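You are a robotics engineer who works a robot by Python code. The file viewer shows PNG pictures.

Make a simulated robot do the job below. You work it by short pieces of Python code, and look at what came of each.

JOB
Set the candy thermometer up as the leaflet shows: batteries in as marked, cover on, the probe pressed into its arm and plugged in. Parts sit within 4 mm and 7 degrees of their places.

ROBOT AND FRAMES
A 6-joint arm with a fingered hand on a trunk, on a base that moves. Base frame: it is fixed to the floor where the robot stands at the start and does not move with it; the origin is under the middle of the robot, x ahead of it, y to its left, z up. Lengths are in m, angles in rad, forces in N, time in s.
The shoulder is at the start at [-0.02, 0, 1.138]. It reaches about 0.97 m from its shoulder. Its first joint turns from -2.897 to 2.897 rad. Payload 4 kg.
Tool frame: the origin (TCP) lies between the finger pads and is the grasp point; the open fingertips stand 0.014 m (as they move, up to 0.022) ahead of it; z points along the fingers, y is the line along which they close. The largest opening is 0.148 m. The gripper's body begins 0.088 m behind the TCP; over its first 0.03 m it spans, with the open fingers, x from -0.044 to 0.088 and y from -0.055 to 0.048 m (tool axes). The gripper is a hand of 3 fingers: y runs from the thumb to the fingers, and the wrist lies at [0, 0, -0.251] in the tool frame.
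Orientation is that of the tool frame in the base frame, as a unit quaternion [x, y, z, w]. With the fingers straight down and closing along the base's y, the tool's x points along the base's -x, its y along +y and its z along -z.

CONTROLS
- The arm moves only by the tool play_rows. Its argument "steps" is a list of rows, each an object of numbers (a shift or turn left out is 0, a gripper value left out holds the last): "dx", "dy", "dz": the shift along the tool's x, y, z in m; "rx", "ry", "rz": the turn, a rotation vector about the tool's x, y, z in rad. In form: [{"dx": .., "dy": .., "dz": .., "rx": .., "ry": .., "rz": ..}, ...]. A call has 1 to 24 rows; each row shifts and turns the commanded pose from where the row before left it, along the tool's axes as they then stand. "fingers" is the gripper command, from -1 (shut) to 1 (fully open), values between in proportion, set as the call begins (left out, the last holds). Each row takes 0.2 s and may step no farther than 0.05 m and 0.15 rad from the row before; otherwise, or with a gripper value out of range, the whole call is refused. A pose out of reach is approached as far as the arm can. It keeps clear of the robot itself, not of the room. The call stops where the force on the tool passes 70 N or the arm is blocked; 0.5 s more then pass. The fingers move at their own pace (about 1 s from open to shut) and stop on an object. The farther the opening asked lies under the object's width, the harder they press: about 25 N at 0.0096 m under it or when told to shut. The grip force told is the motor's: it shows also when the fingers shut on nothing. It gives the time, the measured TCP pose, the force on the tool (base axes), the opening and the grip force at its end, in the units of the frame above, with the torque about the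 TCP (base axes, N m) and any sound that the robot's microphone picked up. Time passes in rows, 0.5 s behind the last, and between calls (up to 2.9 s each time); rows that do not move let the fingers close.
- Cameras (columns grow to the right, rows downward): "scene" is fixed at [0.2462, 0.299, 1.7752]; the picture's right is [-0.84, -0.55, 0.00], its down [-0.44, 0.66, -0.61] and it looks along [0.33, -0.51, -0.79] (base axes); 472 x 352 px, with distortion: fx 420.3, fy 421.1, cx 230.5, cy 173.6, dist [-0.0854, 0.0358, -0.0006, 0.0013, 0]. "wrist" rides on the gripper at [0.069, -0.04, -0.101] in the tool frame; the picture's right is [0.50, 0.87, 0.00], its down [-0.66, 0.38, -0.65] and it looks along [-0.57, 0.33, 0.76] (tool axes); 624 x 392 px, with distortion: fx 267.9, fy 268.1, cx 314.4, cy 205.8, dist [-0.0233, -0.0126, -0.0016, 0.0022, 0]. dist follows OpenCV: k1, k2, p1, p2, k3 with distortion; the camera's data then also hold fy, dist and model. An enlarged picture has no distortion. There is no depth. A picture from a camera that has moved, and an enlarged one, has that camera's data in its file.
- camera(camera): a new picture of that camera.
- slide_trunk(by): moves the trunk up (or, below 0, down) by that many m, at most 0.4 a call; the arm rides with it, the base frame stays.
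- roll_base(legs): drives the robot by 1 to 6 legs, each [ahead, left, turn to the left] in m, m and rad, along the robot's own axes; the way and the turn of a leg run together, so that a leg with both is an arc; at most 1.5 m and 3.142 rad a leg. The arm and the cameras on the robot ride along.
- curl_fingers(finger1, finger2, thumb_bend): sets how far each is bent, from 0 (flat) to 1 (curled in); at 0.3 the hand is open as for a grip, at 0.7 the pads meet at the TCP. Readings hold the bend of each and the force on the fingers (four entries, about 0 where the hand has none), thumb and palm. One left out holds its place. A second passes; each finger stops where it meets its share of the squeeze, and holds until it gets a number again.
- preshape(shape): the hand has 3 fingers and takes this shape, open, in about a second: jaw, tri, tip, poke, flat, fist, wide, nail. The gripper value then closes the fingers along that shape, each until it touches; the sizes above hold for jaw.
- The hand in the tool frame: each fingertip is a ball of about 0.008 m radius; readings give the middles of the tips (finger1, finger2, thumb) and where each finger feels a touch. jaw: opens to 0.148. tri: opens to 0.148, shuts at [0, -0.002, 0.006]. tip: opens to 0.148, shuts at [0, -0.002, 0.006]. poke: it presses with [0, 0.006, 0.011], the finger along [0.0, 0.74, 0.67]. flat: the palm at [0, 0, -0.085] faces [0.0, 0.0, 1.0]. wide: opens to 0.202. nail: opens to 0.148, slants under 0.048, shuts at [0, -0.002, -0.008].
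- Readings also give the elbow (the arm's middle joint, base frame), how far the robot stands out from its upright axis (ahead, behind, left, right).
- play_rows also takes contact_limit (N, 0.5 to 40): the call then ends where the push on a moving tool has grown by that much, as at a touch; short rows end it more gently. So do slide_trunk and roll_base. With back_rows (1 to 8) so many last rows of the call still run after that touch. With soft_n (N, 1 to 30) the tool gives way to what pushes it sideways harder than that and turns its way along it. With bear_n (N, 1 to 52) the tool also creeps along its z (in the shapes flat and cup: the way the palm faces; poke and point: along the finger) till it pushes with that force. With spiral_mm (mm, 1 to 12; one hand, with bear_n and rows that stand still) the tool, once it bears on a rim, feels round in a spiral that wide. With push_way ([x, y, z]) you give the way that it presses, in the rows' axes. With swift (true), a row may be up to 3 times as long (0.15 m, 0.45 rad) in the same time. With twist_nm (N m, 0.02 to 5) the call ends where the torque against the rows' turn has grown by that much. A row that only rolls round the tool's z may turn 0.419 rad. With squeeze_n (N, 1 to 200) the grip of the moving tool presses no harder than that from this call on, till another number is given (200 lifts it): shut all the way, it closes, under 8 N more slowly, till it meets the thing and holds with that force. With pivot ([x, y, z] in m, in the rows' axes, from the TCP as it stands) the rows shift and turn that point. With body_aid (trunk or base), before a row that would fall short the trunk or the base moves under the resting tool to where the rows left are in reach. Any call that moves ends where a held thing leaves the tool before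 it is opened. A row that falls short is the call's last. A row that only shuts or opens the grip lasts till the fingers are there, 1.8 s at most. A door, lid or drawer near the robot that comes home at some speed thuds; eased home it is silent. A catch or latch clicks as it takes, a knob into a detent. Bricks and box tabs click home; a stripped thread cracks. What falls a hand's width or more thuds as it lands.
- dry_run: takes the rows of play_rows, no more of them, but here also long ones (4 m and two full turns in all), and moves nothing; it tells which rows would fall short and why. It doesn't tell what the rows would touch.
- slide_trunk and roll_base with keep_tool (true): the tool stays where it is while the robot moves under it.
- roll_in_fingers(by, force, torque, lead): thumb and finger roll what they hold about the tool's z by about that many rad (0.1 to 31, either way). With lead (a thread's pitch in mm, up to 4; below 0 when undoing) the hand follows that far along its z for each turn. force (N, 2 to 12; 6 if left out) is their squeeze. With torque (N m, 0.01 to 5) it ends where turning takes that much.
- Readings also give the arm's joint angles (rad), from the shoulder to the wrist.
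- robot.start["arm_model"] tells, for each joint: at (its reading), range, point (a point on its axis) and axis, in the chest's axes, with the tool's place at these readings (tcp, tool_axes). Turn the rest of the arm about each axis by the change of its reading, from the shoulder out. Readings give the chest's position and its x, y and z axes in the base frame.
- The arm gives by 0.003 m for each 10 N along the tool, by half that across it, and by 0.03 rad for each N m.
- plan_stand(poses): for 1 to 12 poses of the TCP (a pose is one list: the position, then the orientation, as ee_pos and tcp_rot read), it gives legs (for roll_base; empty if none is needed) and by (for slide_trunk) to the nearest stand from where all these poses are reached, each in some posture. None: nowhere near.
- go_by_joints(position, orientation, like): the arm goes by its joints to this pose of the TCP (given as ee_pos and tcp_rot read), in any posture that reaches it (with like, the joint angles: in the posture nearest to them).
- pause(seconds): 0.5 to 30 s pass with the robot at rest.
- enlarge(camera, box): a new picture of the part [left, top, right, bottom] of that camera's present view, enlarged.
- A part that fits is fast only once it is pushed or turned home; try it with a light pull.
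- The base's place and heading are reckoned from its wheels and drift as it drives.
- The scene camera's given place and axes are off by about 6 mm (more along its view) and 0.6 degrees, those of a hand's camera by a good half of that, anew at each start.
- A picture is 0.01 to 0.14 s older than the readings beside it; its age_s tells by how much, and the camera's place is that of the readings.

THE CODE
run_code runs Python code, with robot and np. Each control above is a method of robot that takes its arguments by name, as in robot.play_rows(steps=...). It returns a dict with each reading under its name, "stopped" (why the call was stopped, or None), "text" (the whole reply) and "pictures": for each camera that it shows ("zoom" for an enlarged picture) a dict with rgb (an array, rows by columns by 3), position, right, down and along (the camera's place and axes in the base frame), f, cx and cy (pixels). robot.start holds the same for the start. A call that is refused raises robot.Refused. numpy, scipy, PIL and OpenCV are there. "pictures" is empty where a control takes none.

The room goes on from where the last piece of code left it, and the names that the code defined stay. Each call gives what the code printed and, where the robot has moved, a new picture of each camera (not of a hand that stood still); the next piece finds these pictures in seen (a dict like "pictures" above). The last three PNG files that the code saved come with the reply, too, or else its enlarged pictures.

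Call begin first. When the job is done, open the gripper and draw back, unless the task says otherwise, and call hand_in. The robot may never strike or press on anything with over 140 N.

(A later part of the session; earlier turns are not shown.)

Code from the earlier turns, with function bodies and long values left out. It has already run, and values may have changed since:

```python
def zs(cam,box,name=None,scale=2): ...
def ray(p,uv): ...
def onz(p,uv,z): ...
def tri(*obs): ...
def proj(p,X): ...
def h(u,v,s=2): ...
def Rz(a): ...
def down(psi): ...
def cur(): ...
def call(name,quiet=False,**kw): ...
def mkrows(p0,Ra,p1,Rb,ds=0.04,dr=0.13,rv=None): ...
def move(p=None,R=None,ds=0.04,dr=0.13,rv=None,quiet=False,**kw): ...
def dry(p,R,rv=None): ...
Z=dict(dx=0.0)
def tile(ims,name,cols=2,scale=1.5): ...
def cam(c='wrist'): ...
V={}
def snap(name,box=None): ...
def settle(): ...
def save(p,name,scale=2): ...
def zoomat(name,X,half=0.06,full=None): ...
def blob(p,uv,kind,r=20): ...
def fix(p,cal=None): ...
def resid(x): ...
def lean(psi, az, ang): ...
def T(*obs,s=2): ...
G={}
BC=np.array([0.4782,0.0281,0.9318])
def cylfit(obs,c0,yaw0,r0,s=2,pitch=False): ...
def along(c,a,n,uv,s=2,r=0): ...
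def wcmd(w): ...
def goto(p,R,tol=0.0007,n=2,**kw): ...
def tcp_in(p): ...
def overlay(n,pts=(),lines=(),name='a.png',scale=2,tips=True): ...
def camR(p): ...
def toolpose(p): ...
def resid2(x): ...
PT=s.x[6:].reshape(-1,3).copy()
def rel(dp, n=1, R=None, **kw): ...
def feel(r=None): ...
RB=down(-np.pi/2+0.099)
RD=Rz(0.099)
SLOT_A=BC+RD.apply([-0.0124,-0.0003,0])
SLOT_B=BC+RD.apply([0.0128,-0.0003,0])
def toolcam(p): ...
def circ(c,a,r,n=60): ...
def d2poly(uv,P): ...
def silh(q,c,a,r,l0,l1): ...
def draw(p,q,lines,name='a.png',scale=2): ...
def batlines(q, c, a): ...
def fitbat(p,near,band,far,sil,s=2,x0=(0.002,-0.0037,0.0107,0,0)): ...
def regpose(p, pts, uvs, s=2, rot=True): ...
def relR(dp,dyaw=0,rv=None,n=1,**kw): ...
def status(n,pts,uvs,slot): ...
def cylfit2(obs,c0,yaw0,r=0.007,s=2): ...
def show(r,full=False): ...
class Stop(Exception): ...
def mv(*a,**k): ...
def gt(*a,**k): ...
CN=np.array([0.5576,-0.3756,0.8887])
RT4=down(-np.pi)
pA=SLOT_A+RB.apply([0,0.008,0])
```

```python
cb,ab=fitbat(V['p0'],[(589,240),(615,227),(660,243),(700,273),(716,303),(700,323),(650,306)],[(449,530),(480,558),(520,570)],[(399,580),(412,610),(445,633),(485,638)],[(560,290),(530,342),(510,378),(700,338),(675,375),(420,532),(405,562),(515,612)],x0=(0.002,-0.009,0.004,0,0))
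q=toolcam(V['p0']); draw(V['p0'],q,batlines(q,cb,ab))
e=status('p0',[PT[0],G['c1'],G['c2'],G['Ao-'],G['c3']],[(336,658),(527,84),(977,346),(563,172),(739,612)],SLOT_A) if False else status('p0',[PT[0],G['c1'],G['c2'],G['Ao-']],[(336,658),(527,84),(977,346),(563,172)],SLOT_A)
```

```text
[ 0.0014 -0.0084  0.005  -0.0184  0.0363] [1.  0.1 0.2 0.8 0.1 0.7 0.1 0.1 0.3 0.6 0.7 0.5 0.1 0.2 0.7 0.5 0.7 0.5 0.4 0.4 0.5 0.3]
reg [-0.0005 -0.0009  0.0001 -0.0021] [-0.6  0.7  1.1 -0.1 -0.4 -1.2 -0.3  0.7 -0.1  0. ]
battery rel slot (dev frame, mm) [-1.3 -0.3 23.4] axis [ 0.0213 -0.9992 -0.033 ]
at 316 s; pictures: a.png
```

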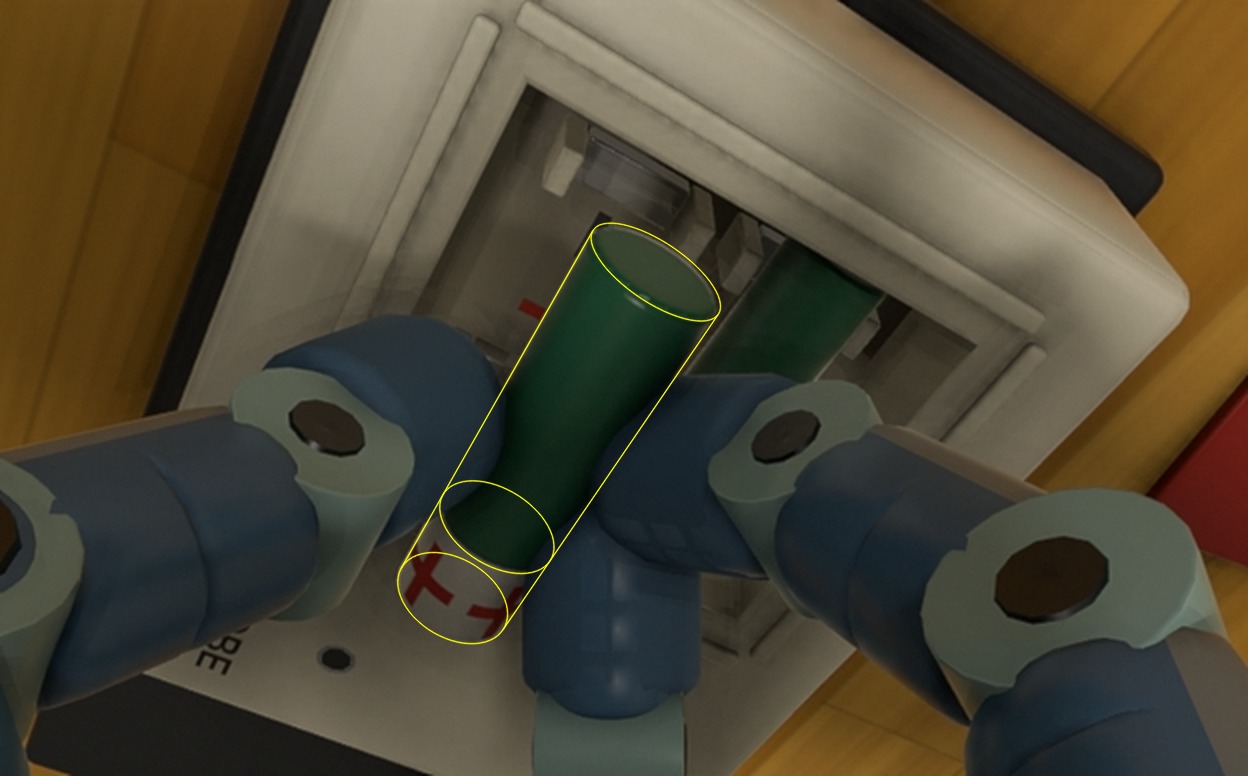

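```python
relR(RD.apply([0.0018,0.0005,-0.008]),-0.02,n=3)
rel([0,0,-0.016],20,contact_limit=2.5); feel()
snap('p1',[230,70,400,250]); save(V['p1'],'a.png')
```

```text
t 317.1 pos [0.4753, 0.0265, 0.9525] q [0.679, 0.734, -0.002, 0.002] F [0.2, 0.9, 0.4] M [0.02, -0.02, -0.01] w 0.0104 g 8.9 stop None []
t 321.6 pos [0.475, 0.0267, 0.9385] q [0.679, 0.734, -0.002, 0.002] F [0.4, 0.1, -0.2] M [-0.03, 0.03, 0.02] w 0.0104 g 9.4 stop stopped in row 20: the force on the tool changed by as much as was asked; the commanded pose now lies on the row's line, as far along as the tool got []
  ff [0.1, 0.0, 0.1, 0.0, 11.2, 0.0] tips [[0.0059, 0.0055, 0.0055], [-0.0053, 0.0043, 0.0057], [0.0002, -0.0185, 0.0059]] touch [None, None, [-0.0005, -0.0156, 0.0066]] mean None bend [0.7, 0.7, 0.64] []
at 322 s; pictures: scene, wrist, a.png
```

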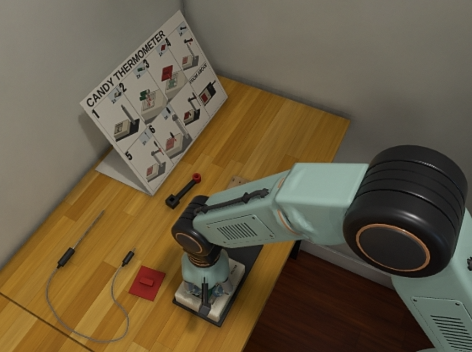

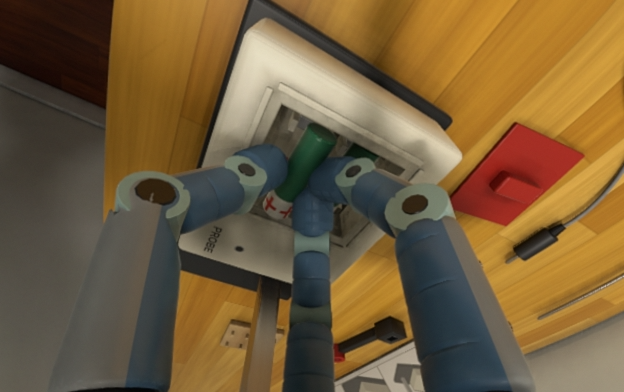

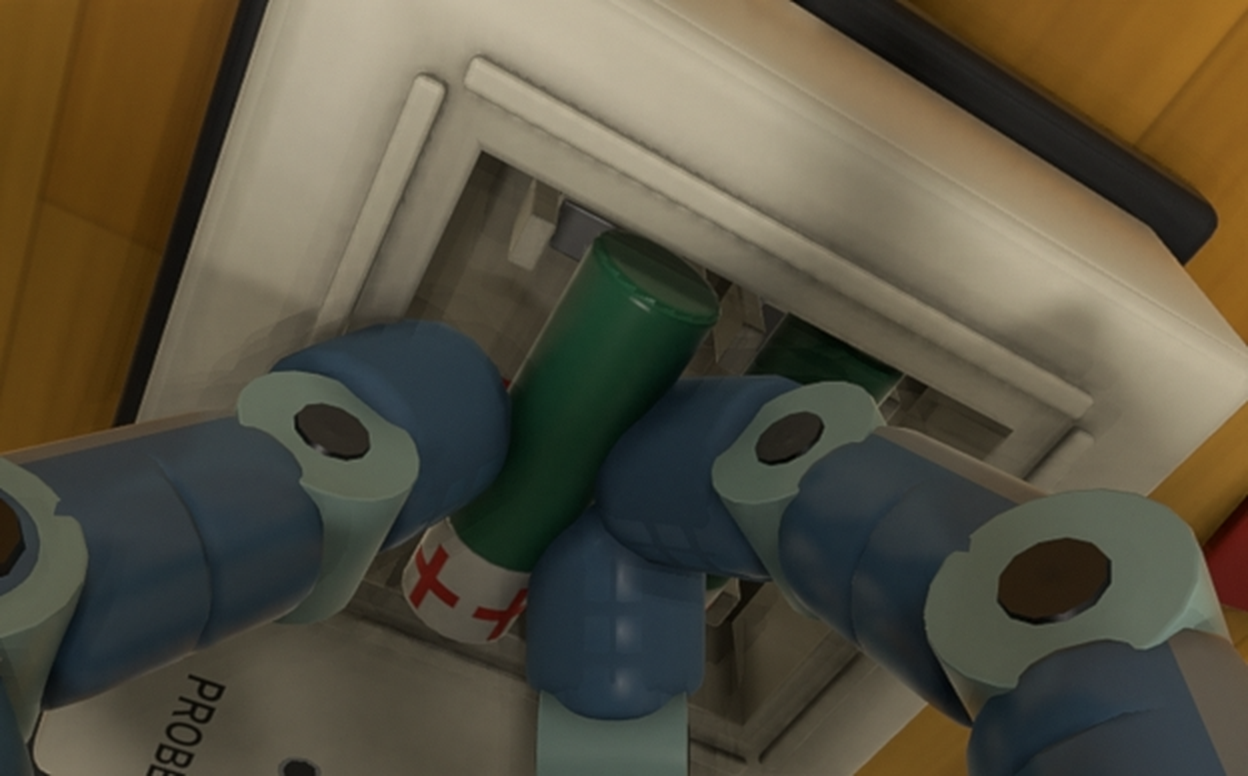

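```python
e=status('p1',[G['c1'],G['c2'],G['Ao-'],G['rail-x a']],[(482,150),(1011,431),(530,243),(432,80)],SLOT_A)
r=call('curl_fingers',finger1=0.655,finger2=0.655); feel()
snap('p2',[230,70,400,250])
rel([0,0,0.006],4); feel()
rel([0,0,0.02],4); feel()
snap('p3',[230,50,400,230]); tile([V['p2'],V['p3']],'a.png',scale=1.3)
```

```text
reg [ 0.0006 -0.0003  0.0004 -0.0048] [ 0.6  0.6 -0.2 -0.5 -0.3  1.3 -0.2 -1.2 -0.2  0.2]
battery rel slot (dev frame, mm) [ 0.8 -0.4  0.8] axis [ 0.0026 -0.9994 -0.0344]
t 322.8 pos [0.4744, 0.0279, 0.9383] q [0.679, 0.734, -0.002, 0.002] F [0.1, 0.5, 1.3] M [0.01, -0.01, 0.01] w 0.0127 g 3.8 stop None []
  ff [1.8, 1.9, 0.0, 0.0, 4.4, 0.1] tips [[0.0142, 0.0069, 0.0052], [-0.0127, 0.0068, 0.0057], [0.0006, -0.0155, 0.0053]] touch [[0.0133, 0.0004, 0.0085], [-0.0132, 0.0013, 0.0086], [0.0004, -0.0109, 0.0078]] mean [-0.1, 0.34, 0.33] bend [0.66, 0.67, 0.64] []
t 324.2 pos [0.4737, 0.0256, 0.945] q [0.679, 0.734, -0.002, 0.002] F [-0.6, -0.5, 2.1] M [-0.01, 0.04, 0.0] w 0.0095 g 1.1 stop stopped in row 4: the held thing left the tool; the commanded pose is now the measured one []
  ff [0.1, 0.1, 0.0, 0.1, 2.1, 0.0] tips [[0.0145, 0.0084, 0.0064], [-0.0149, 0.0081, 0.0061], [0.0006, -0.0116, 0.0019]] touch [None, None, [0.0001, -0.0115, 0.0118]] mean None bend [0.65, 0.65, 0.66] []
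t 325.3 pos [0.4748, 0.0256, 0.9654] q [0.679, 0.734, -0.001, 0.002] F [0.4, 1.0, -0.7] M [0.01, -0.02, 0.02] w 0.0095 g 0.0 stop None []
  ff [0.1, 0.0, 0.0, 0.0, 0.1, 0.1] tips [[0.0145, 0.0084, 0.0064], [-0.0149, 0.0081, 0.0061], [0.0004, -0.0099, 0.0017]] touch None mean None bend [0.65, 0.65, 0.66] []
at 325 s; pictures: scene, wrist, a.png
```

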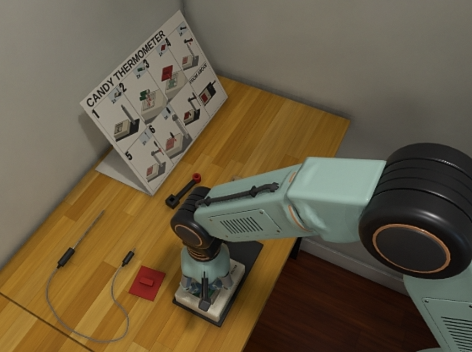

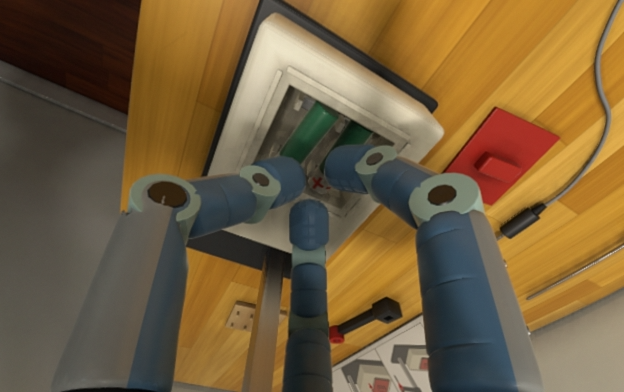

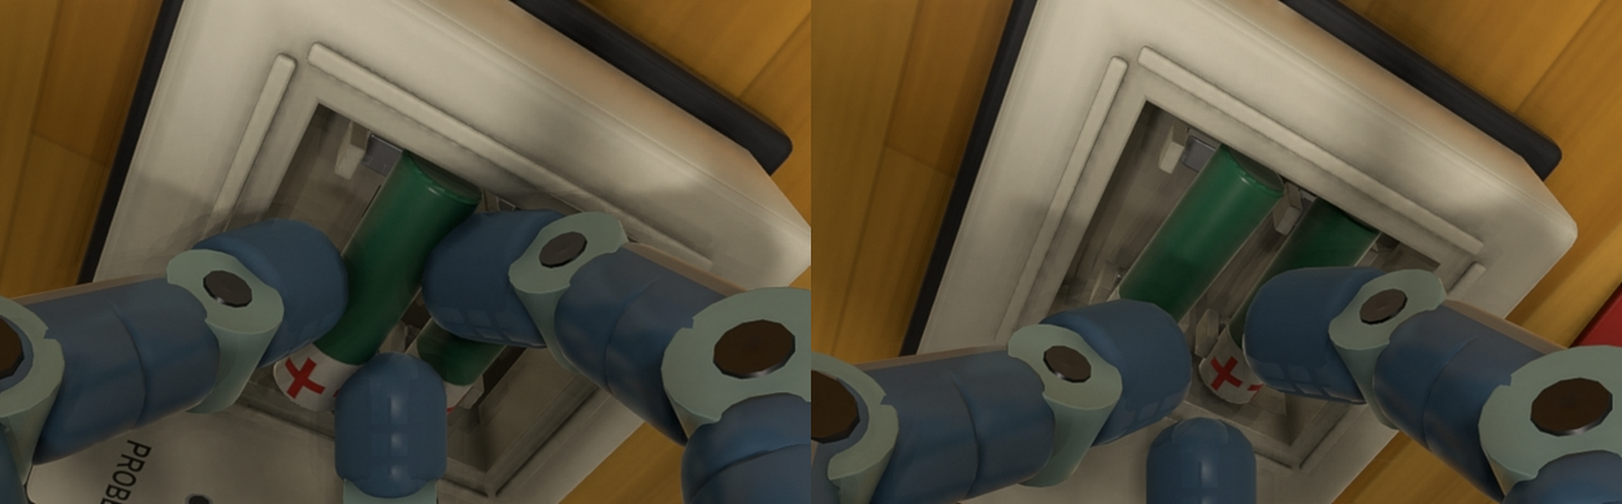

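```python
mv([0.48,0.05,1.02],RB)
call('preshape',shape='jaw',quiet=True)
mv([0.47,0.05,1.02],RB,squeeze_n=200); settle(); zoomat('q0',BC,0.04); save(V['q0'],'a.png')
mv([0.47,0.05,1.02],down(-2.8)); settle(); zoomat('q1',BC,0.04); save(V['q1'],'b.png')
```

```text
t 326.2 pos [0.4803, 0.0515, 1.0174] q [0.67, 0.743, 0.001, -0.001] F [0.5, -0.7, -0.1] M [0.01, 0.02, -0.03] w 0.0095 g 0.1 stop None []
t 327.9 pos [0.4701, 0.0503, 1.0194] q [0.67, 0.743, 0.001, -0.001] F [-0.6, 1.0, 0.0] M [0.02, -0.01, 0.03] w 0.148 g 0.0 stop None []
t 331.0 pos [0.4702, 0.0504, 1.0197] q [0.986, 0.165, -0.002, 0.001] F [-0.1, -0.4, -0.3] M [0.03, 0.02, 0.05] w 0.148 g 0.1 stop None []
at 331 s; pictures: scene, wrist, a.png, b.png
```

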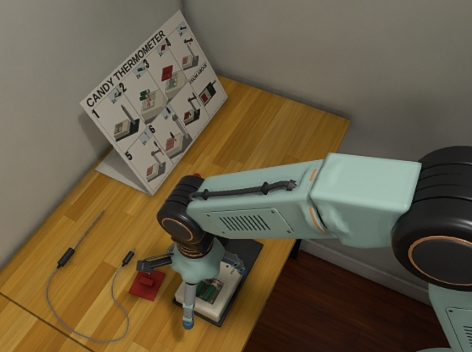

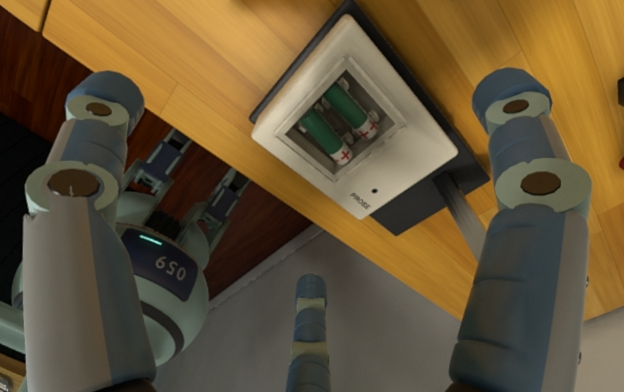

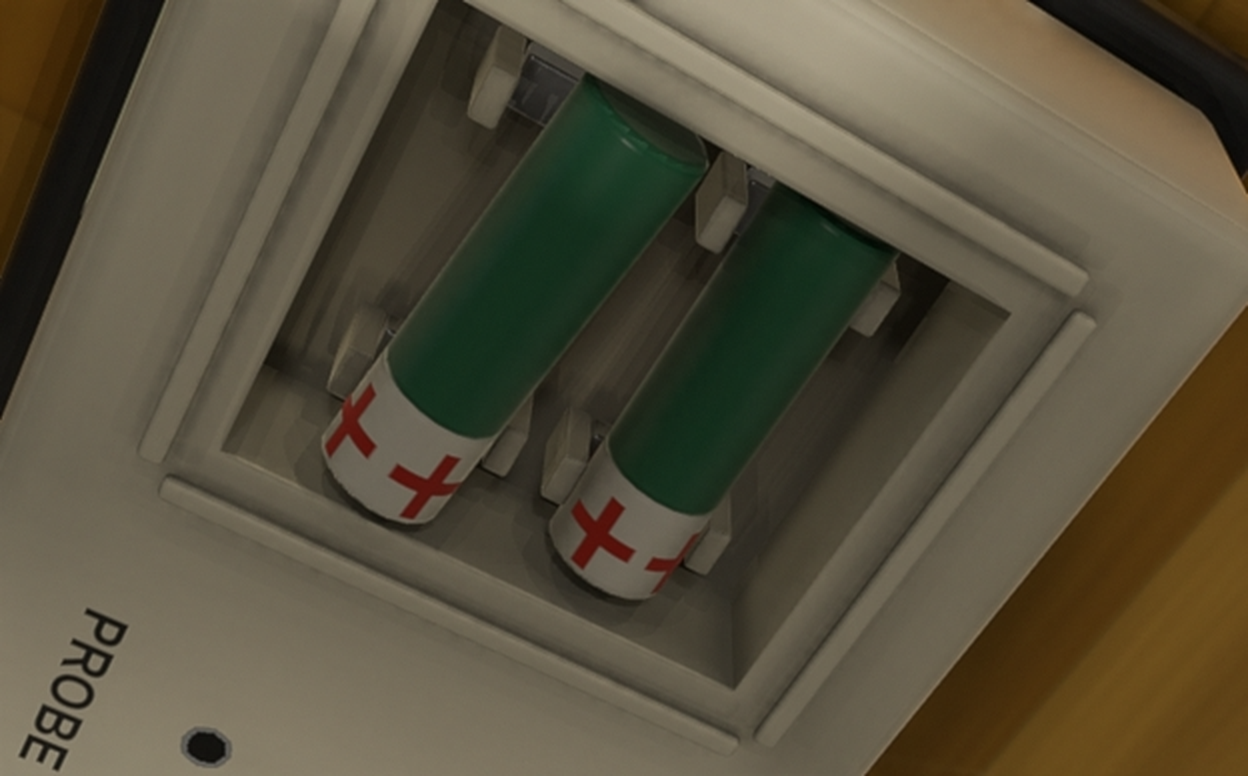

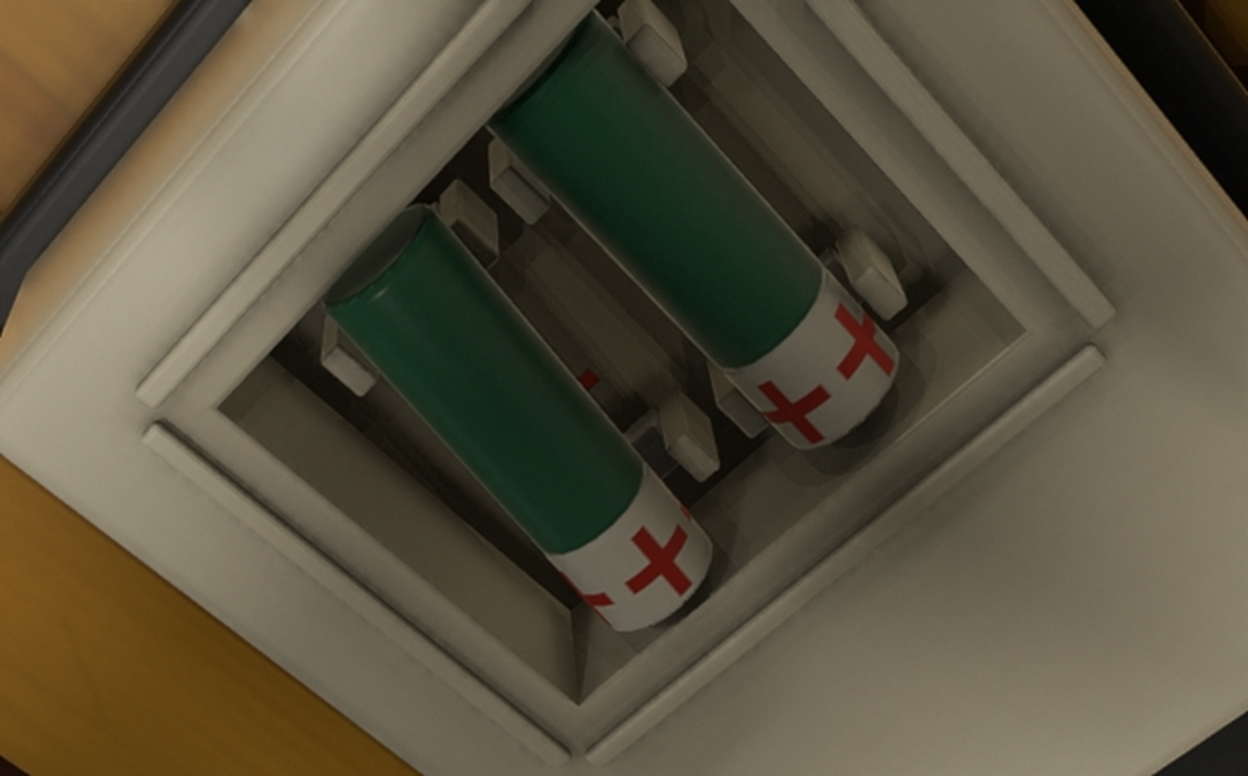

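```python
c2_,a2_=cylfit2([('q0',[(578,85),(389,348),(325,428),(702,178),(500,432),(435,518)]),('q1',[(434,210),(643,460),(708,538),(330,315),(547,553),(610,626)])],SLOT_A-[0,0,0.005],1.67)
c1_,a1_=cylfit2([('q0',[(772,190),(609,440),(553,518),(890,262),(716,510),(660,590)]),('q1',[(600,15),(824,264),(895,345),(495,135),(720,368),(795,445)])],SLOT_B-[0,0,0.005],1.67)
print(RD.inv().apply(c2_-c1_)*1000,RD.inv().apply(a2_),RD.inv().apply(a1_))
for k,o in {'c3':[('q0',(735,688)),('q1',(1026,333))],'c4':[('q0',(221,450)),('q1',(581,704))]}.items():
    X,e=T(*o); print(k,X,e,RD.inv().apply(X-BC)*1000, RD.inv().apply(c1_-X)*1000, RD.inv().apply(c2_-X)*1000)
```

```text
c [0.4665 0.0266 0.9271] a [0.022  0.9994 0.0253] res [ 0.14 -0.04  0.44  0.08  0.03  0.29  0.12  0.17  0.17  0.14 -0.02  0.21]
c [0.4912 0.0291 0.9208] a [-0.0794  0.9968 -0.0017] res [-0.05 -0.12  0.34 -0.13  0.05  0.13  0.23  0.29  0.18  0.22  0.21  0.15]
[-24.8277  -0.0704   6.2946] [0.1207 0.9924 0.0253] [ 0.0196  0.9998 -0.0017]
c3 [0.5118 0.0042 0.93  ] [0. 0.] [ 31.0565 -27.0676  -1.8246] [-18.0105  26.7628  -9.2024] [-42.8382  26.6924  -2.9079]
c4 [ 0.4505 -0.0025  0.9296] [0.0003 0.0003] [-30.6146 -27.7433  -2.1956] [43.6606 27.4385 -8.8314] [18.8329 27.3681 -2.5369]
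at 331 s; pictures: none, as the robot has not moved
```

```python
mv([SLOT_A[0],SLOT_A[1],1.0],RB,fingers=-1,squeeze_n=10)
pp=SLOT_A+RD.apply([0.001,-0.001,0])
gt([pp[0],pp[1],0.955],RB); feel()
r=rel([0,0,-0.010],10,contact_limit=4)
for i in range(5):
    r=rel([0,0,-0.0025],4,contact_limit=15)
    if r['stopped'] or r['ft_force'][2]>13: break
snap('q2',[230,70,400,250]); save(V['q2'],'a.png')
```

```text
t 334.1 pos [0.467, 0.0262, 1.0012] q [0.671, 0.741, 0.001, 0.001] F [-0.2, 0.3, -0.1] M [0.0, 0.0, -0.02] w 0.082 g 0.0 stop None []
t 336.7 pos [0.4682, 0.0247, 0.9557] q [0.672, 0.741, 0.0, 0.001] F [-0.6, 0.4, -1.0] M [0.01, -0.02, -0.02] w 0.0066 g 0.1 stop None []
  ff [0.0, 0.0, 0.1, 0.0, 0.1, 0.0] tips [[0.0083, 0.0035, 0.0065], [-0.009, 0.0052, 0.0057], [-0.0004, -0.0127, 0.0065]] touch None mean None bend [0.69, 0.69, 0.67] []
t 338.9 pos [0.4677, 0.0252, 0.9495] q [0.672, 0.741, 0.0, 0.001] F [-0.4, -0.1, 0.5] M [0.0, 0.01, -0.01] w 0.0 g 10.1 stop stopped in row 8: the force on the tool changed by as much as was asked; the commanded pose now lies on the row's line, as far along as the tool got []
t 339.9 pos [0.4677, 0.0253, 0.9493] q [0.672, 0.741, 0.001, 0.002] F [0.1, -0.6, 4.9] M [0.02, 0.05, 0.01] w 0.0 g 9.6 stop None []
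t 340.9 pos [0.4674, 0.0253, 0.9494] q [0.672, 0.741, 0.001, 0.002] F [-0.3, 0.4, 9.1] M [-0.01, 0.01, 0.0] w 0.0 g 9.9 stop None []
t 341.9 pos [0.468, 0.0244, 0.9476] q [0.672, 0.741, 0.001, 0.003] F [0.9, -1.0, 12.1] M [-0.01, -0.01, -0.01] w 0.0 g 10.6 stop None []
t 342.9 pos [0.4679, 0.0251, 0.9441] q [0.672, 0.741, 0.001, 0.002] F [1.3, 0.1, 8.5] M [-0.04, 0.01, -0.02] w 0.0 g 10.1 stop None ['heard: snap']
t 344.2 pos [0.4683, 0.0251, 0.9438] q [0.672, 0.741, 0.001, 0.003] F [0.7, 0.3, 13.1] M [0.0, 0.01, 0.0] w 0.0 g 9.8 stop None []
at 344 s; pictures: scene, wrist, a.png
```

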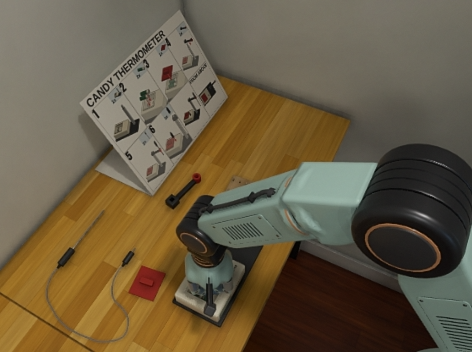

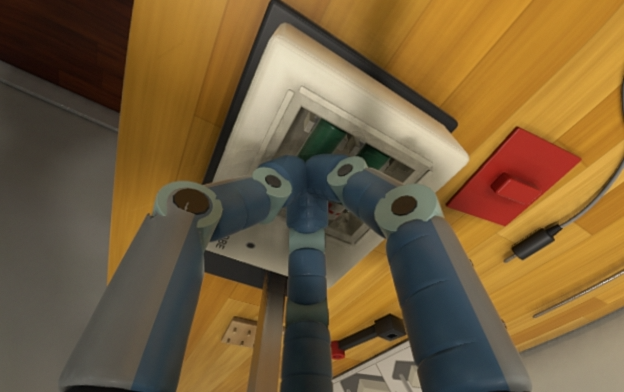

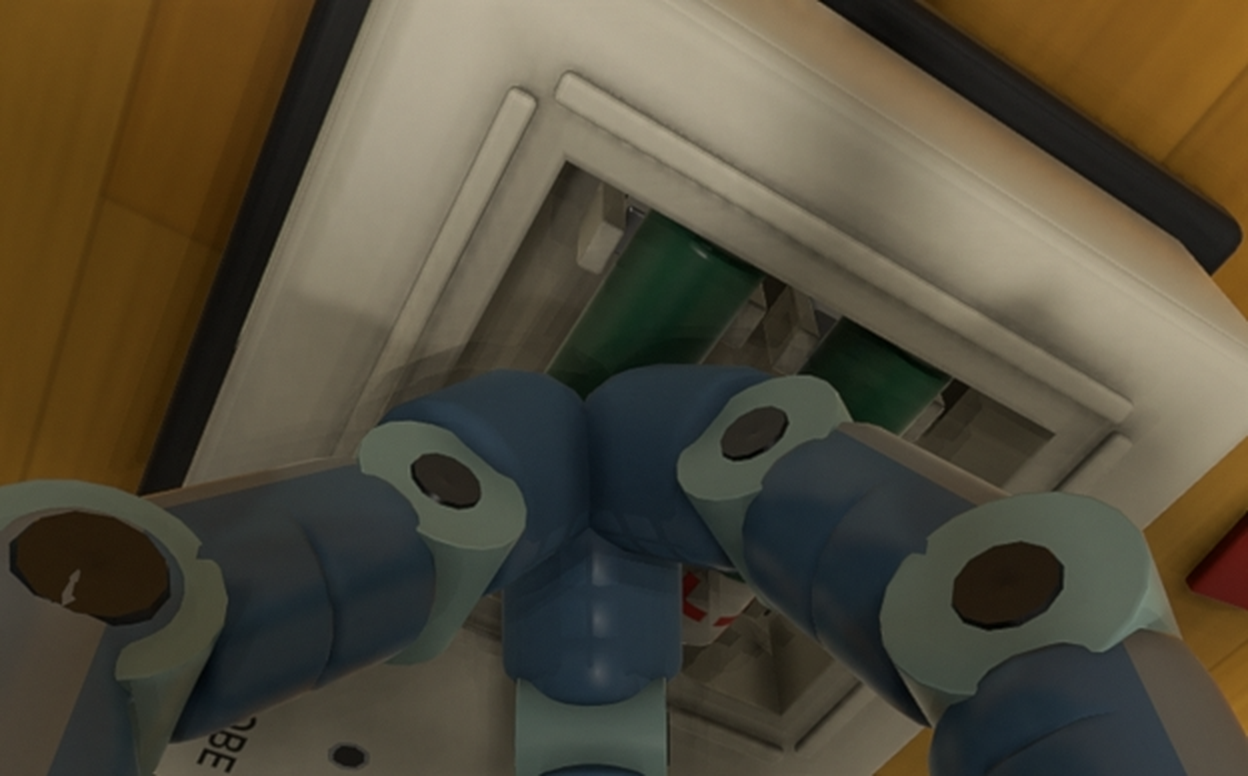

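```python
rel([0,0,0.03],4)
mv([0.47,0.05,1.02],RB,fingers=0.6,squeeze_n=200); settle(); zoomat('r0',BC,0.04)
mv([0.47,0.05,1.02],down(-2.8),quiet=True); settle(); zoomat('r1',BC,0.04)
tile([V['r0'],V['r1']],'a.png',scale=1.3)
CV=np.array([0.607,0.083,0.89])
mv([0.60,0.09,0.99],down(-2.8)); settle(); zoomat('cv0',CV,0.055); save(V['cv0'],'b.png')
mv([0.60,0.09,0.99],down(-0.9)); settle(); zoomat('cv1',CV,0.055); save(V['cv1'],'c.png')
```

```text
t 345.4 pos [0.4671, 0.0245, 0.9679] q [0.672, 0.74, 0.0, 0.001] F [-0.6, 0.8, 0.4] M [0.02, 0.02, -0.07] w 0.0 g 10.0 stop None []
t 346.3 pos [0.4709, 0.0503, 1.0181] q [0.668, 0.744, -0.002, -0.003] F [-0.4, -0.3, 0.2] M [0.01, 0.01, 0.0] w 0.1096 g 0.0 stop None []
t 351.2 pos [0.5994, 0.0877, 0.9901] q [0.986, 0.169, -0.001, 0.0] F [0.4, 0.4, 0.4] M [-0.04, -0.01, -0.03] w 0.114 g 0.0 stop None []
t 355.1 pos [0.6004, 0.0917, 0.9903] q [0.438, 0.899, -0.001, 0.0] F [-0.4, -0.1, 0.9] M [0.02, 0.02, 0.0] w 0.114 g 0.1 stop None []
at 356 s; pictures: scene, wrist, a.png, b.png, c.png
```

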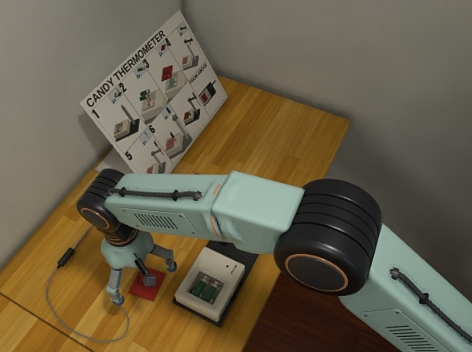

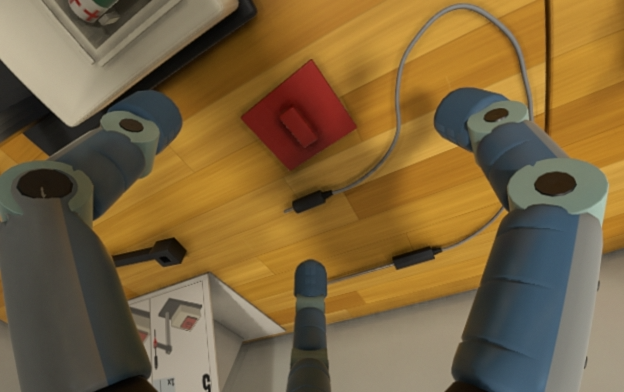

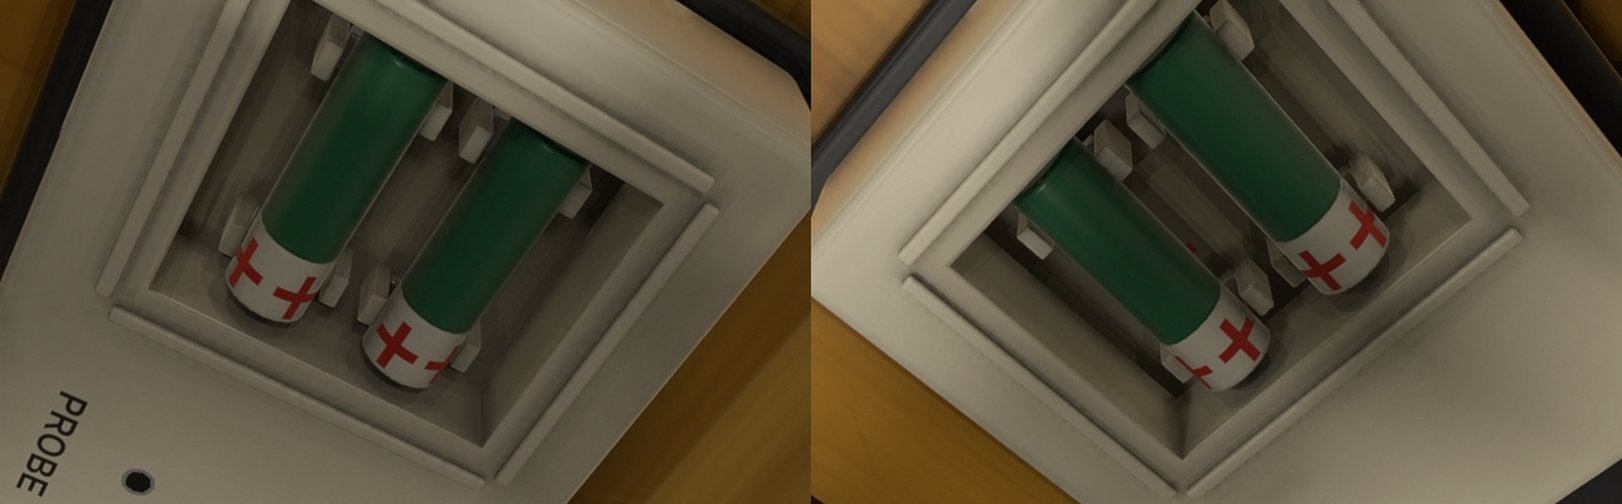

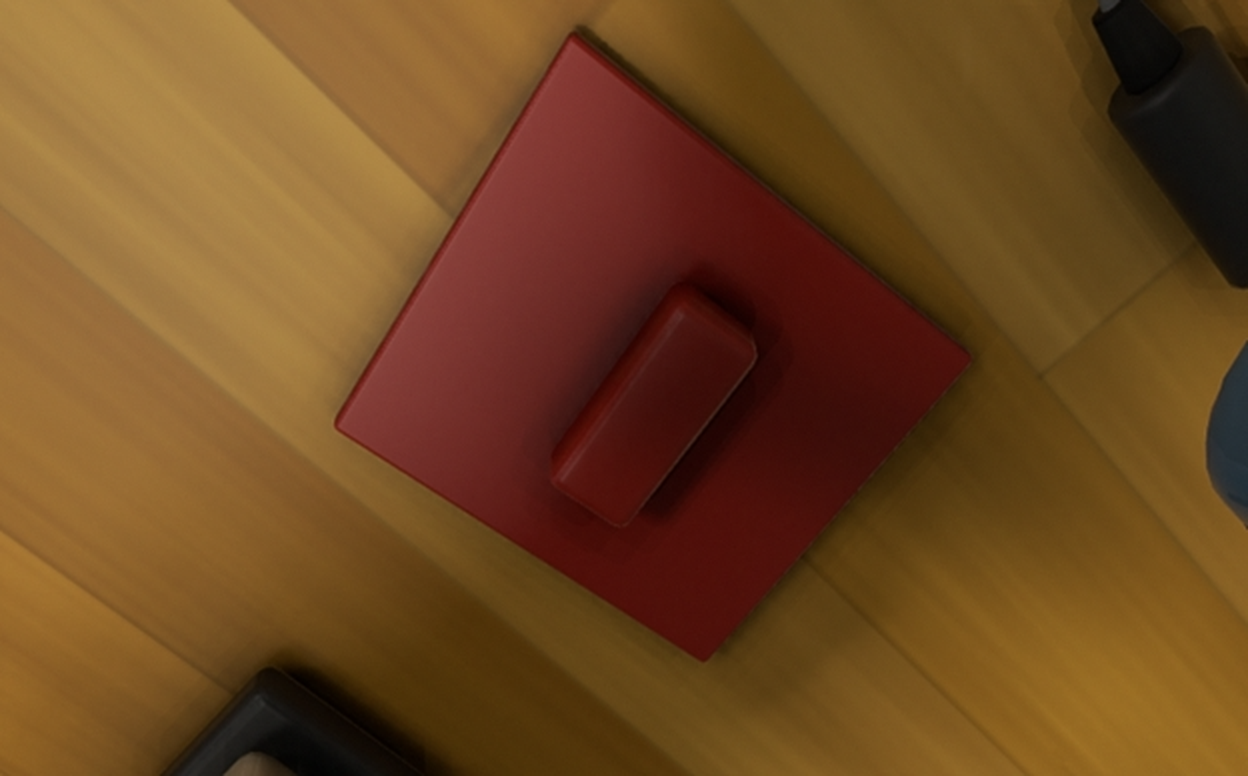

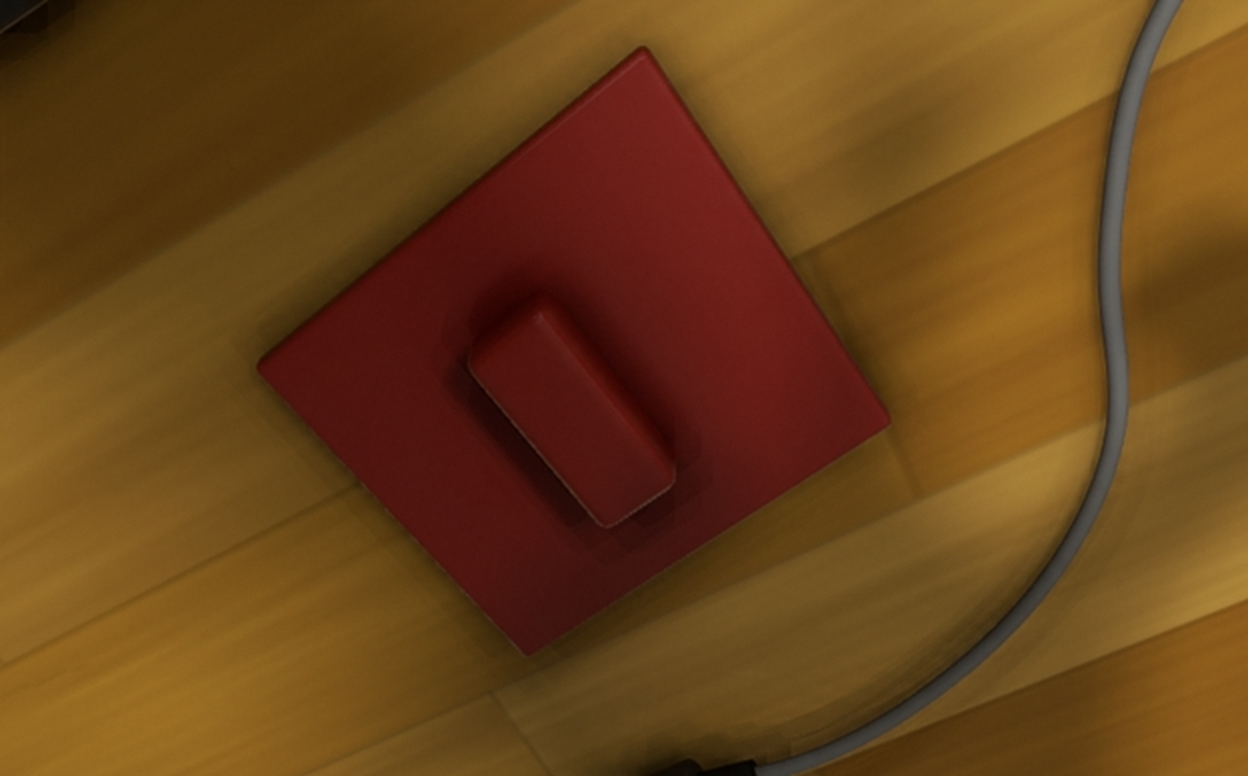

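```python
C={}
for k,a,b in [('-+',(336,425),(644,50)),('++',(575,35),(889,421)),('+-',(970,358),(528,656)),('--',(706,661),(259,368)),('h-+',(555,483),(540,315)),('h++',(682,308),(675,482)),('h+-',(756,355),(606,527)),('h--',(622,526),(470,365))]:
    C[k],e=T(('cv0',a),('cv1',b)); print(k,C[k],e)
CV=np.mean([C[k] for k in['-+','++','+-','--']],0); ex=C['++']-C['-+']+C['+-']-C['--']; ey=C['++']-C['+-']+C['-+']-C['--']
print(CV,np.linalg.norm(ex)/2,np.linalg.norm(ey)/2,np.arctan2(ex[1],ex[0]),np.arctan2(-ey[0],ey[1]))
CY=(np.arctan2(ex[1],ex[0])+np.arctan2(-ey[0],ey[1]))/2
for k in C: print(k,Rz(-CY).apply(C[k]-CV)*1000)
a=zs('scene',[165,30,230,115],'a.png')
```

```text
-+ [0.5707 0.1024 0.8848] [0.0005 0.0005]
++ [0.6291 0.1174 0.8844] [0.0004 0.0004]
+- [0.6463 0.0511 0.885 ] [0.0004 0.0004]
-- [0.5881 0.0359 0.8849] [0.0003 0.0003]
h-+ [0.5926 0.0788 0.8959] [0.0003 0.0003]
h++ [0.6211 0.0866 0.8965] [0.0002 0.0002]
h+- [0.6247 0.0746 0.8949] [0.0004 0.0004]
h-- [0.5955 0.0671 0.8951] [0.0005 0.0005]
[0.6086 0.0767 0.8848] 0.060203350462624865 0.0686244905905201 0.254210881923518 0.25435494493889604
-+ [-30.1571  34.3908   0.0089]
++ [30.1522 34.2325 -0.4026]
+- [ 30.0509 -34.2369   0.2208]
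-- [-30.0459 -34.3865   0.1729]
h-+ [-14.9488   6.0407  11.1529]
h++ [14.5811  6.4664 11.781 ]
h+- [15.0674 -6.1036 10.1025]
h-- [-15.0888  -6.0158  10.3299]
at 356 s; pictures: a.png
```

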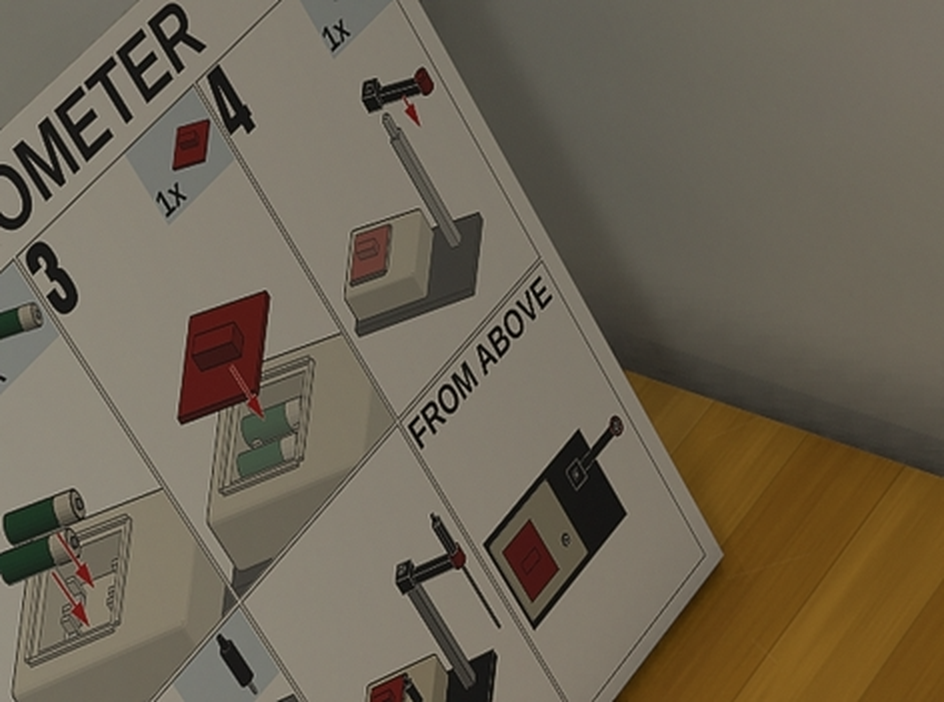

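```python
RC=down(CY)
pg=CV+RC.apply([0,0.005,0])
gt([pg[0],pg[1],0.95],RC,fingers=wcmd(0.030))
gt([pg[0],pg[1],0.918],RC); settle()
snap('cv2',[170,60,470,280]); overlay('cv2',lines=[[C[k] for k in['-+','++','+-','--','-+']],[C['h'+k] for k in['-+','++','+-','--','-+']]]); print(toolpose(V['cv2'])[0],pg)
```

```text
t 359.0 pos [0.607, 0.0811, 0.9495] q [-0.127, 0.992, -0.002, 0.002] F [0.2, -0.2, -0.7] M [-0.01, -0.01, 0.0] w 0.0303 g 0.0 stop None []
t 360.6 pos [0.6078, 0.0813, 0.9177] q [-0.128, 0.992, -0.003, -0.002] F [-0.2, 0.0, 0.0] M [0.02, 0.0, -0.01] w 0.0304 g 0.0 stop None []
[0.6064 0.0798 0.9166] [0.6073 0.0815 0.8848]
at 361 s; pictures: scene, wrist, a.png
```

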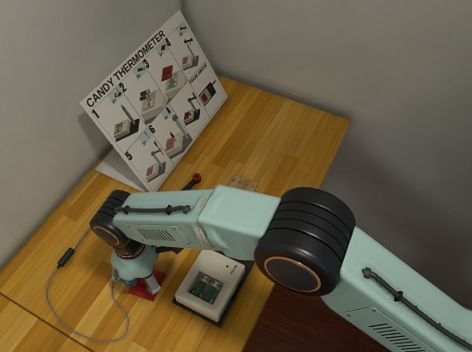

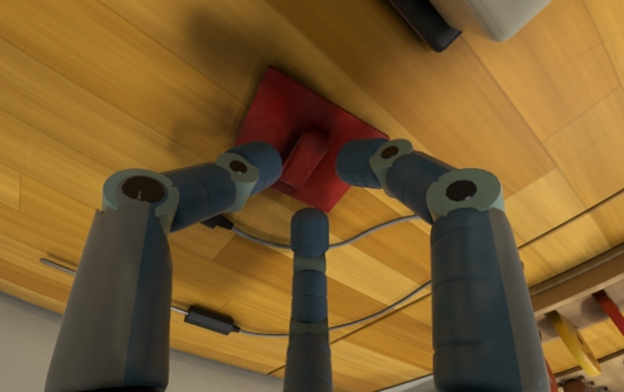

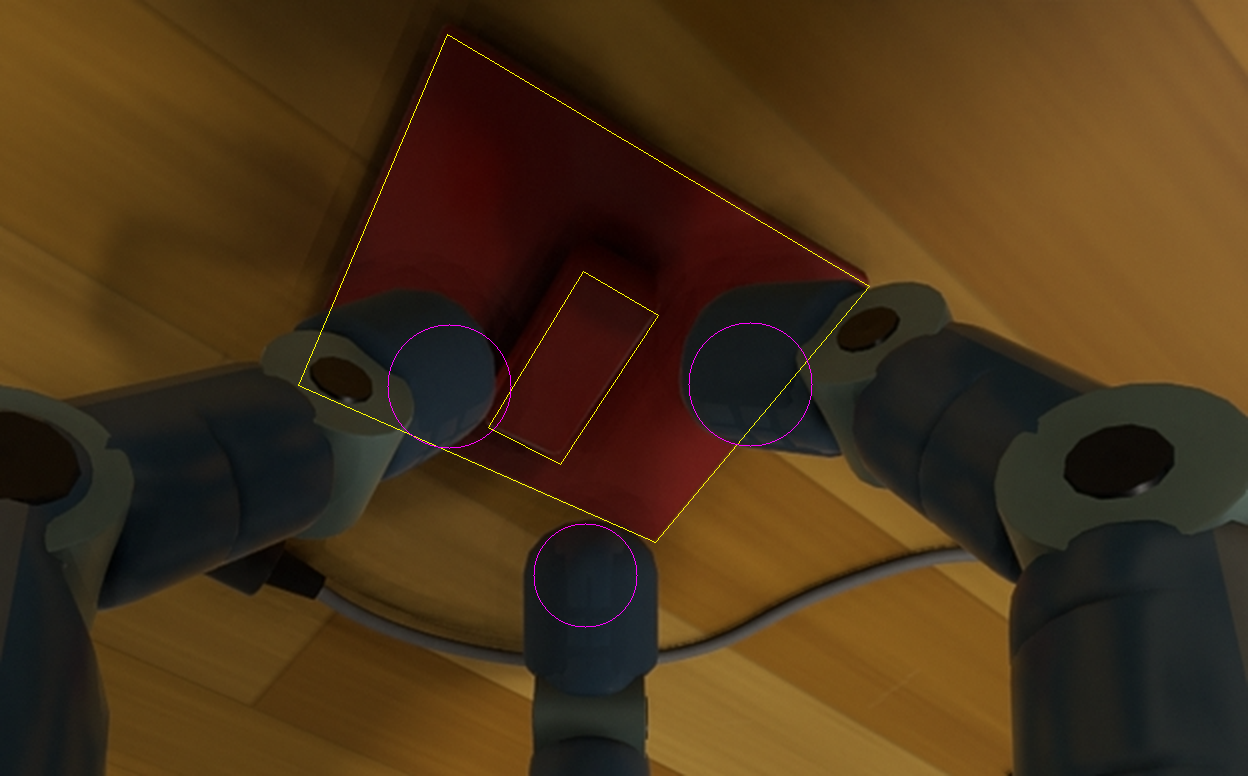

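```python
rel([0.0005,0.001,-0.009],3)
rel([0,0,-0.012],14,contact_limit=2.5); feel()
rel([0,0,0.0012],1)
r=call('play_rows',steps=[Z]*8,fingers=wcmd(0.009),squeeze_n=12); feel()
snap('cv3',[170,60,470,280])
r=rel([0,0,0.008],4); feel()
call('pause',seconds=2); feel()
snap('cv4',[170,60,470,280]); tile([V['cv3'],V['cv4']],'a.png',scale=1.3)
```

```text
t 362.2 pos [0.6077, 0.0835, 0.9083] q [-0.127, 0.992, -0.003, -0.002] F [-0.5, 0.4, 0.3] M [0.02, 0.0, -0.04] w 0.0304 g 0.0 stop None []
t 365.5 pos [0.608, 0.0821, 0.8993] q [-0.127, 0.992, -0.003, -0.002] F [-0.1, 0.3, 1.4] M [0.07, -0.03, 0.02] w 0.0306 g 0.1 stop stopped in row 14: the force on the tool changed by as much as was asked; the commanded pose now lies on the row's line, as far along as the tool got []
  ff [0.1, 2.1, 0.0, 0.0, 0.1, 0.1] tips [[0.0201, 0.0107, 0.0049], [-0.0202, 0.0108, 0.0054], [-0.0002, -0.0237, 0.0058]] touch [None, [-0.0178, 0.011, 0.0151], None] mean None bend [0.62, 0.62, 0.62] []
t 365.9 pos [0.6078, 0.0821, 0.8992] q [-0.127, 0.992, -0.003, -0.002] F [0.3, 0.2, -0.2] M [-0.02, 0.01, -0.01] w 0.0314 g 0.0 stop None []
t 367.9 pos [0.608, 0.0822, 0.8994] q [-0.127, 0.992, -0.003, -0.002] F [-0.2, -0.3, -0.7] M [0.03, 0.02, -0.01] w 0.0214 g 12.5 stop None []
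  ff [5.6, 5.5, 0.1, 0.0, 9.7, 0.0] tips [[0.0073, 0.0071, 0.0016], [-0.0071, 0.0071, 0.002], [-0.0003, -0.0164, 0.0059]] touch [[0.0063, 0.0023, 0.0037], [-0.0062, 0.0035, 0.004], [0.001, -0.0117, 0.0053]] mean [0.02, 0.19, 0.19] bend [0.71, 0.71, 0.64] []
t 369.1 pos [0.6077, 0.0821, 0.9083] q [-0.127, 0.992, -0.003, -0.002] F [1.0, -0.4, -0.1] M [0.03, -0.01, -0.03] w 0.0206 g 11.9 stop None []
  ff [5.9, 5.9, 0.0, 0.0, 10.4, 0.1] tips [[0.0073, 0.0071, 0.0016], [-0.0071, 0.0071, 0.002], [-0.0003, -0.0164, 0.0059]] touch [[0.0061, 0.0033, 0.0053], [-0.0058, 0.0037, 0.0054], [-0.0004, -0.0121, 0.0042]] mean None bend [0.71, 0.71, 0.64] []
t 371.1 pos [0.6077, 0.0821, 0.9081] q [-0.127, 0.992, -0.003, -0.002] F [-0.5, 0.0, 0.1] M [-0.01, 0.02, 0.02] w 0.0215 g 12.2 stop None []
  ff [6.5, 6.7, 0.1, 0.0, 12.2, 0.0] tips [[0.0073, 0.0071, 0.0016], [-0.0071, 0.0071, 0.002], [-0.0003, -0.0164, 0.0059]] touch [[0.0061, 0.002, 0.0052], [-0.0056, 0.0021, 0.0046], [-0.0007, -0.0127, 0.0052]] mean [0.07, -0.01, -0.3] bend [0.71, 0.71, 0.64] []
at 371 s; pictures: scene, wrist, a.png
```

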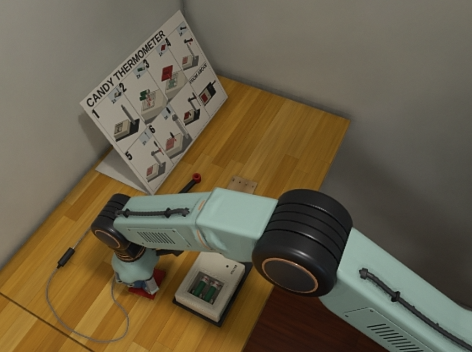

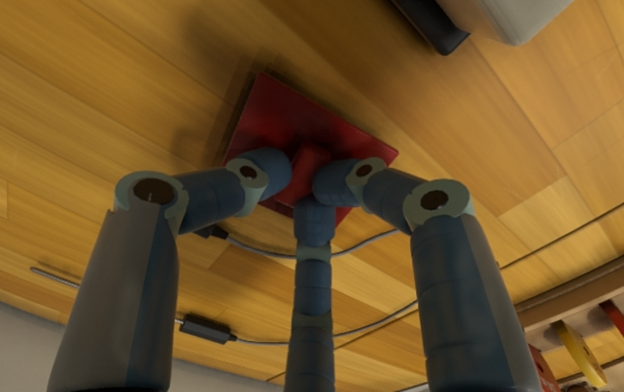

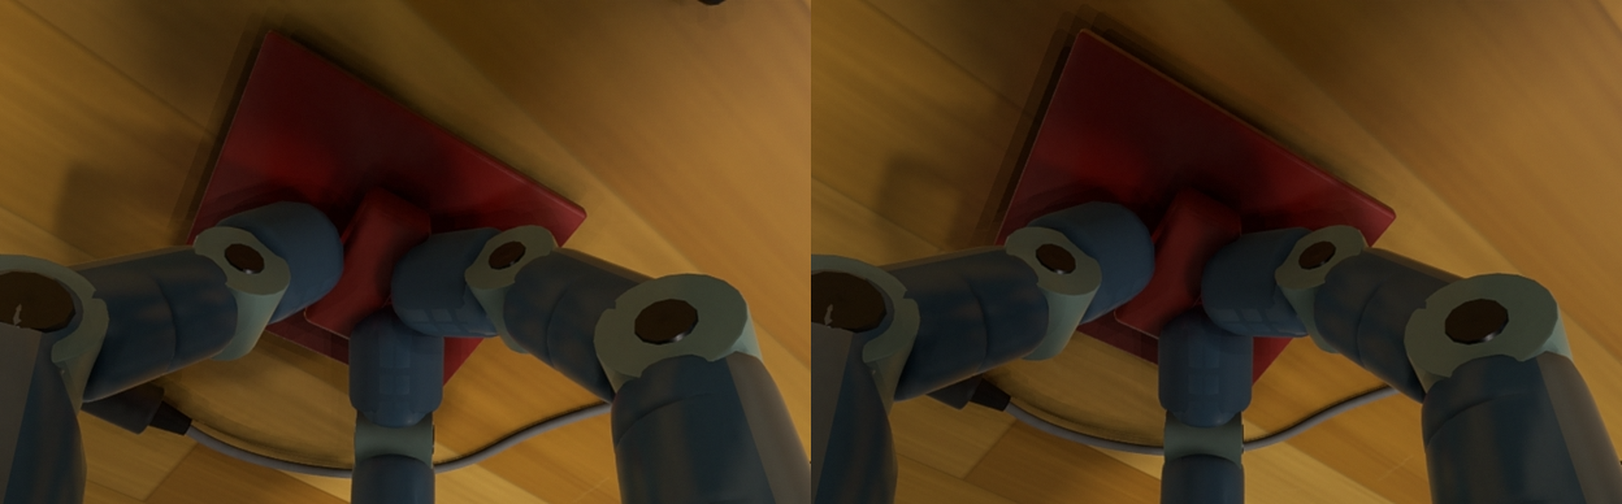

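```python
mv([0.6077,0.0821,0.985],RC,ds=0.012,quiet=True)
pC=BC+RB.apply([0,0.005,0])
mv([0.55,0.07,0.985],RB,dr=0.09,quiet=True)
gt([pC[0],pC[1],0.975],RB,ds=0.015); settle(); feel()
snap('cv5',[170,40,470,280]); save(V['cv5'],'a.png')
```

```text
t 380.2 pos [0.4828, 0.0287, 0.9745] q [0.671, 0.742, 0.0, -0.002] F [-0.6, 0.1, -0.4] M [0.01, 0.01, 0.03] w 0.0207 g 12.2 stop None []
  ff [6.0, 6.8, 0.0, 0.0, 10.0, 0.1] tips [[0.007, 0.0079, 0.0019], [-0.0068, 0.0082, 0.002], [0.0008, -0.0171, 0.0054]] touch [[0.0053, 0.0041, 0.0034], [-0.0045, 0.0037, 0.0034], [-0.0003, -0.0127, 0.0057]] mean [0.0, -0.1, -0.03] bend [0.71, 0.71, 0.64] []
at 381 s; pictures: scene, wrist, a.png
```

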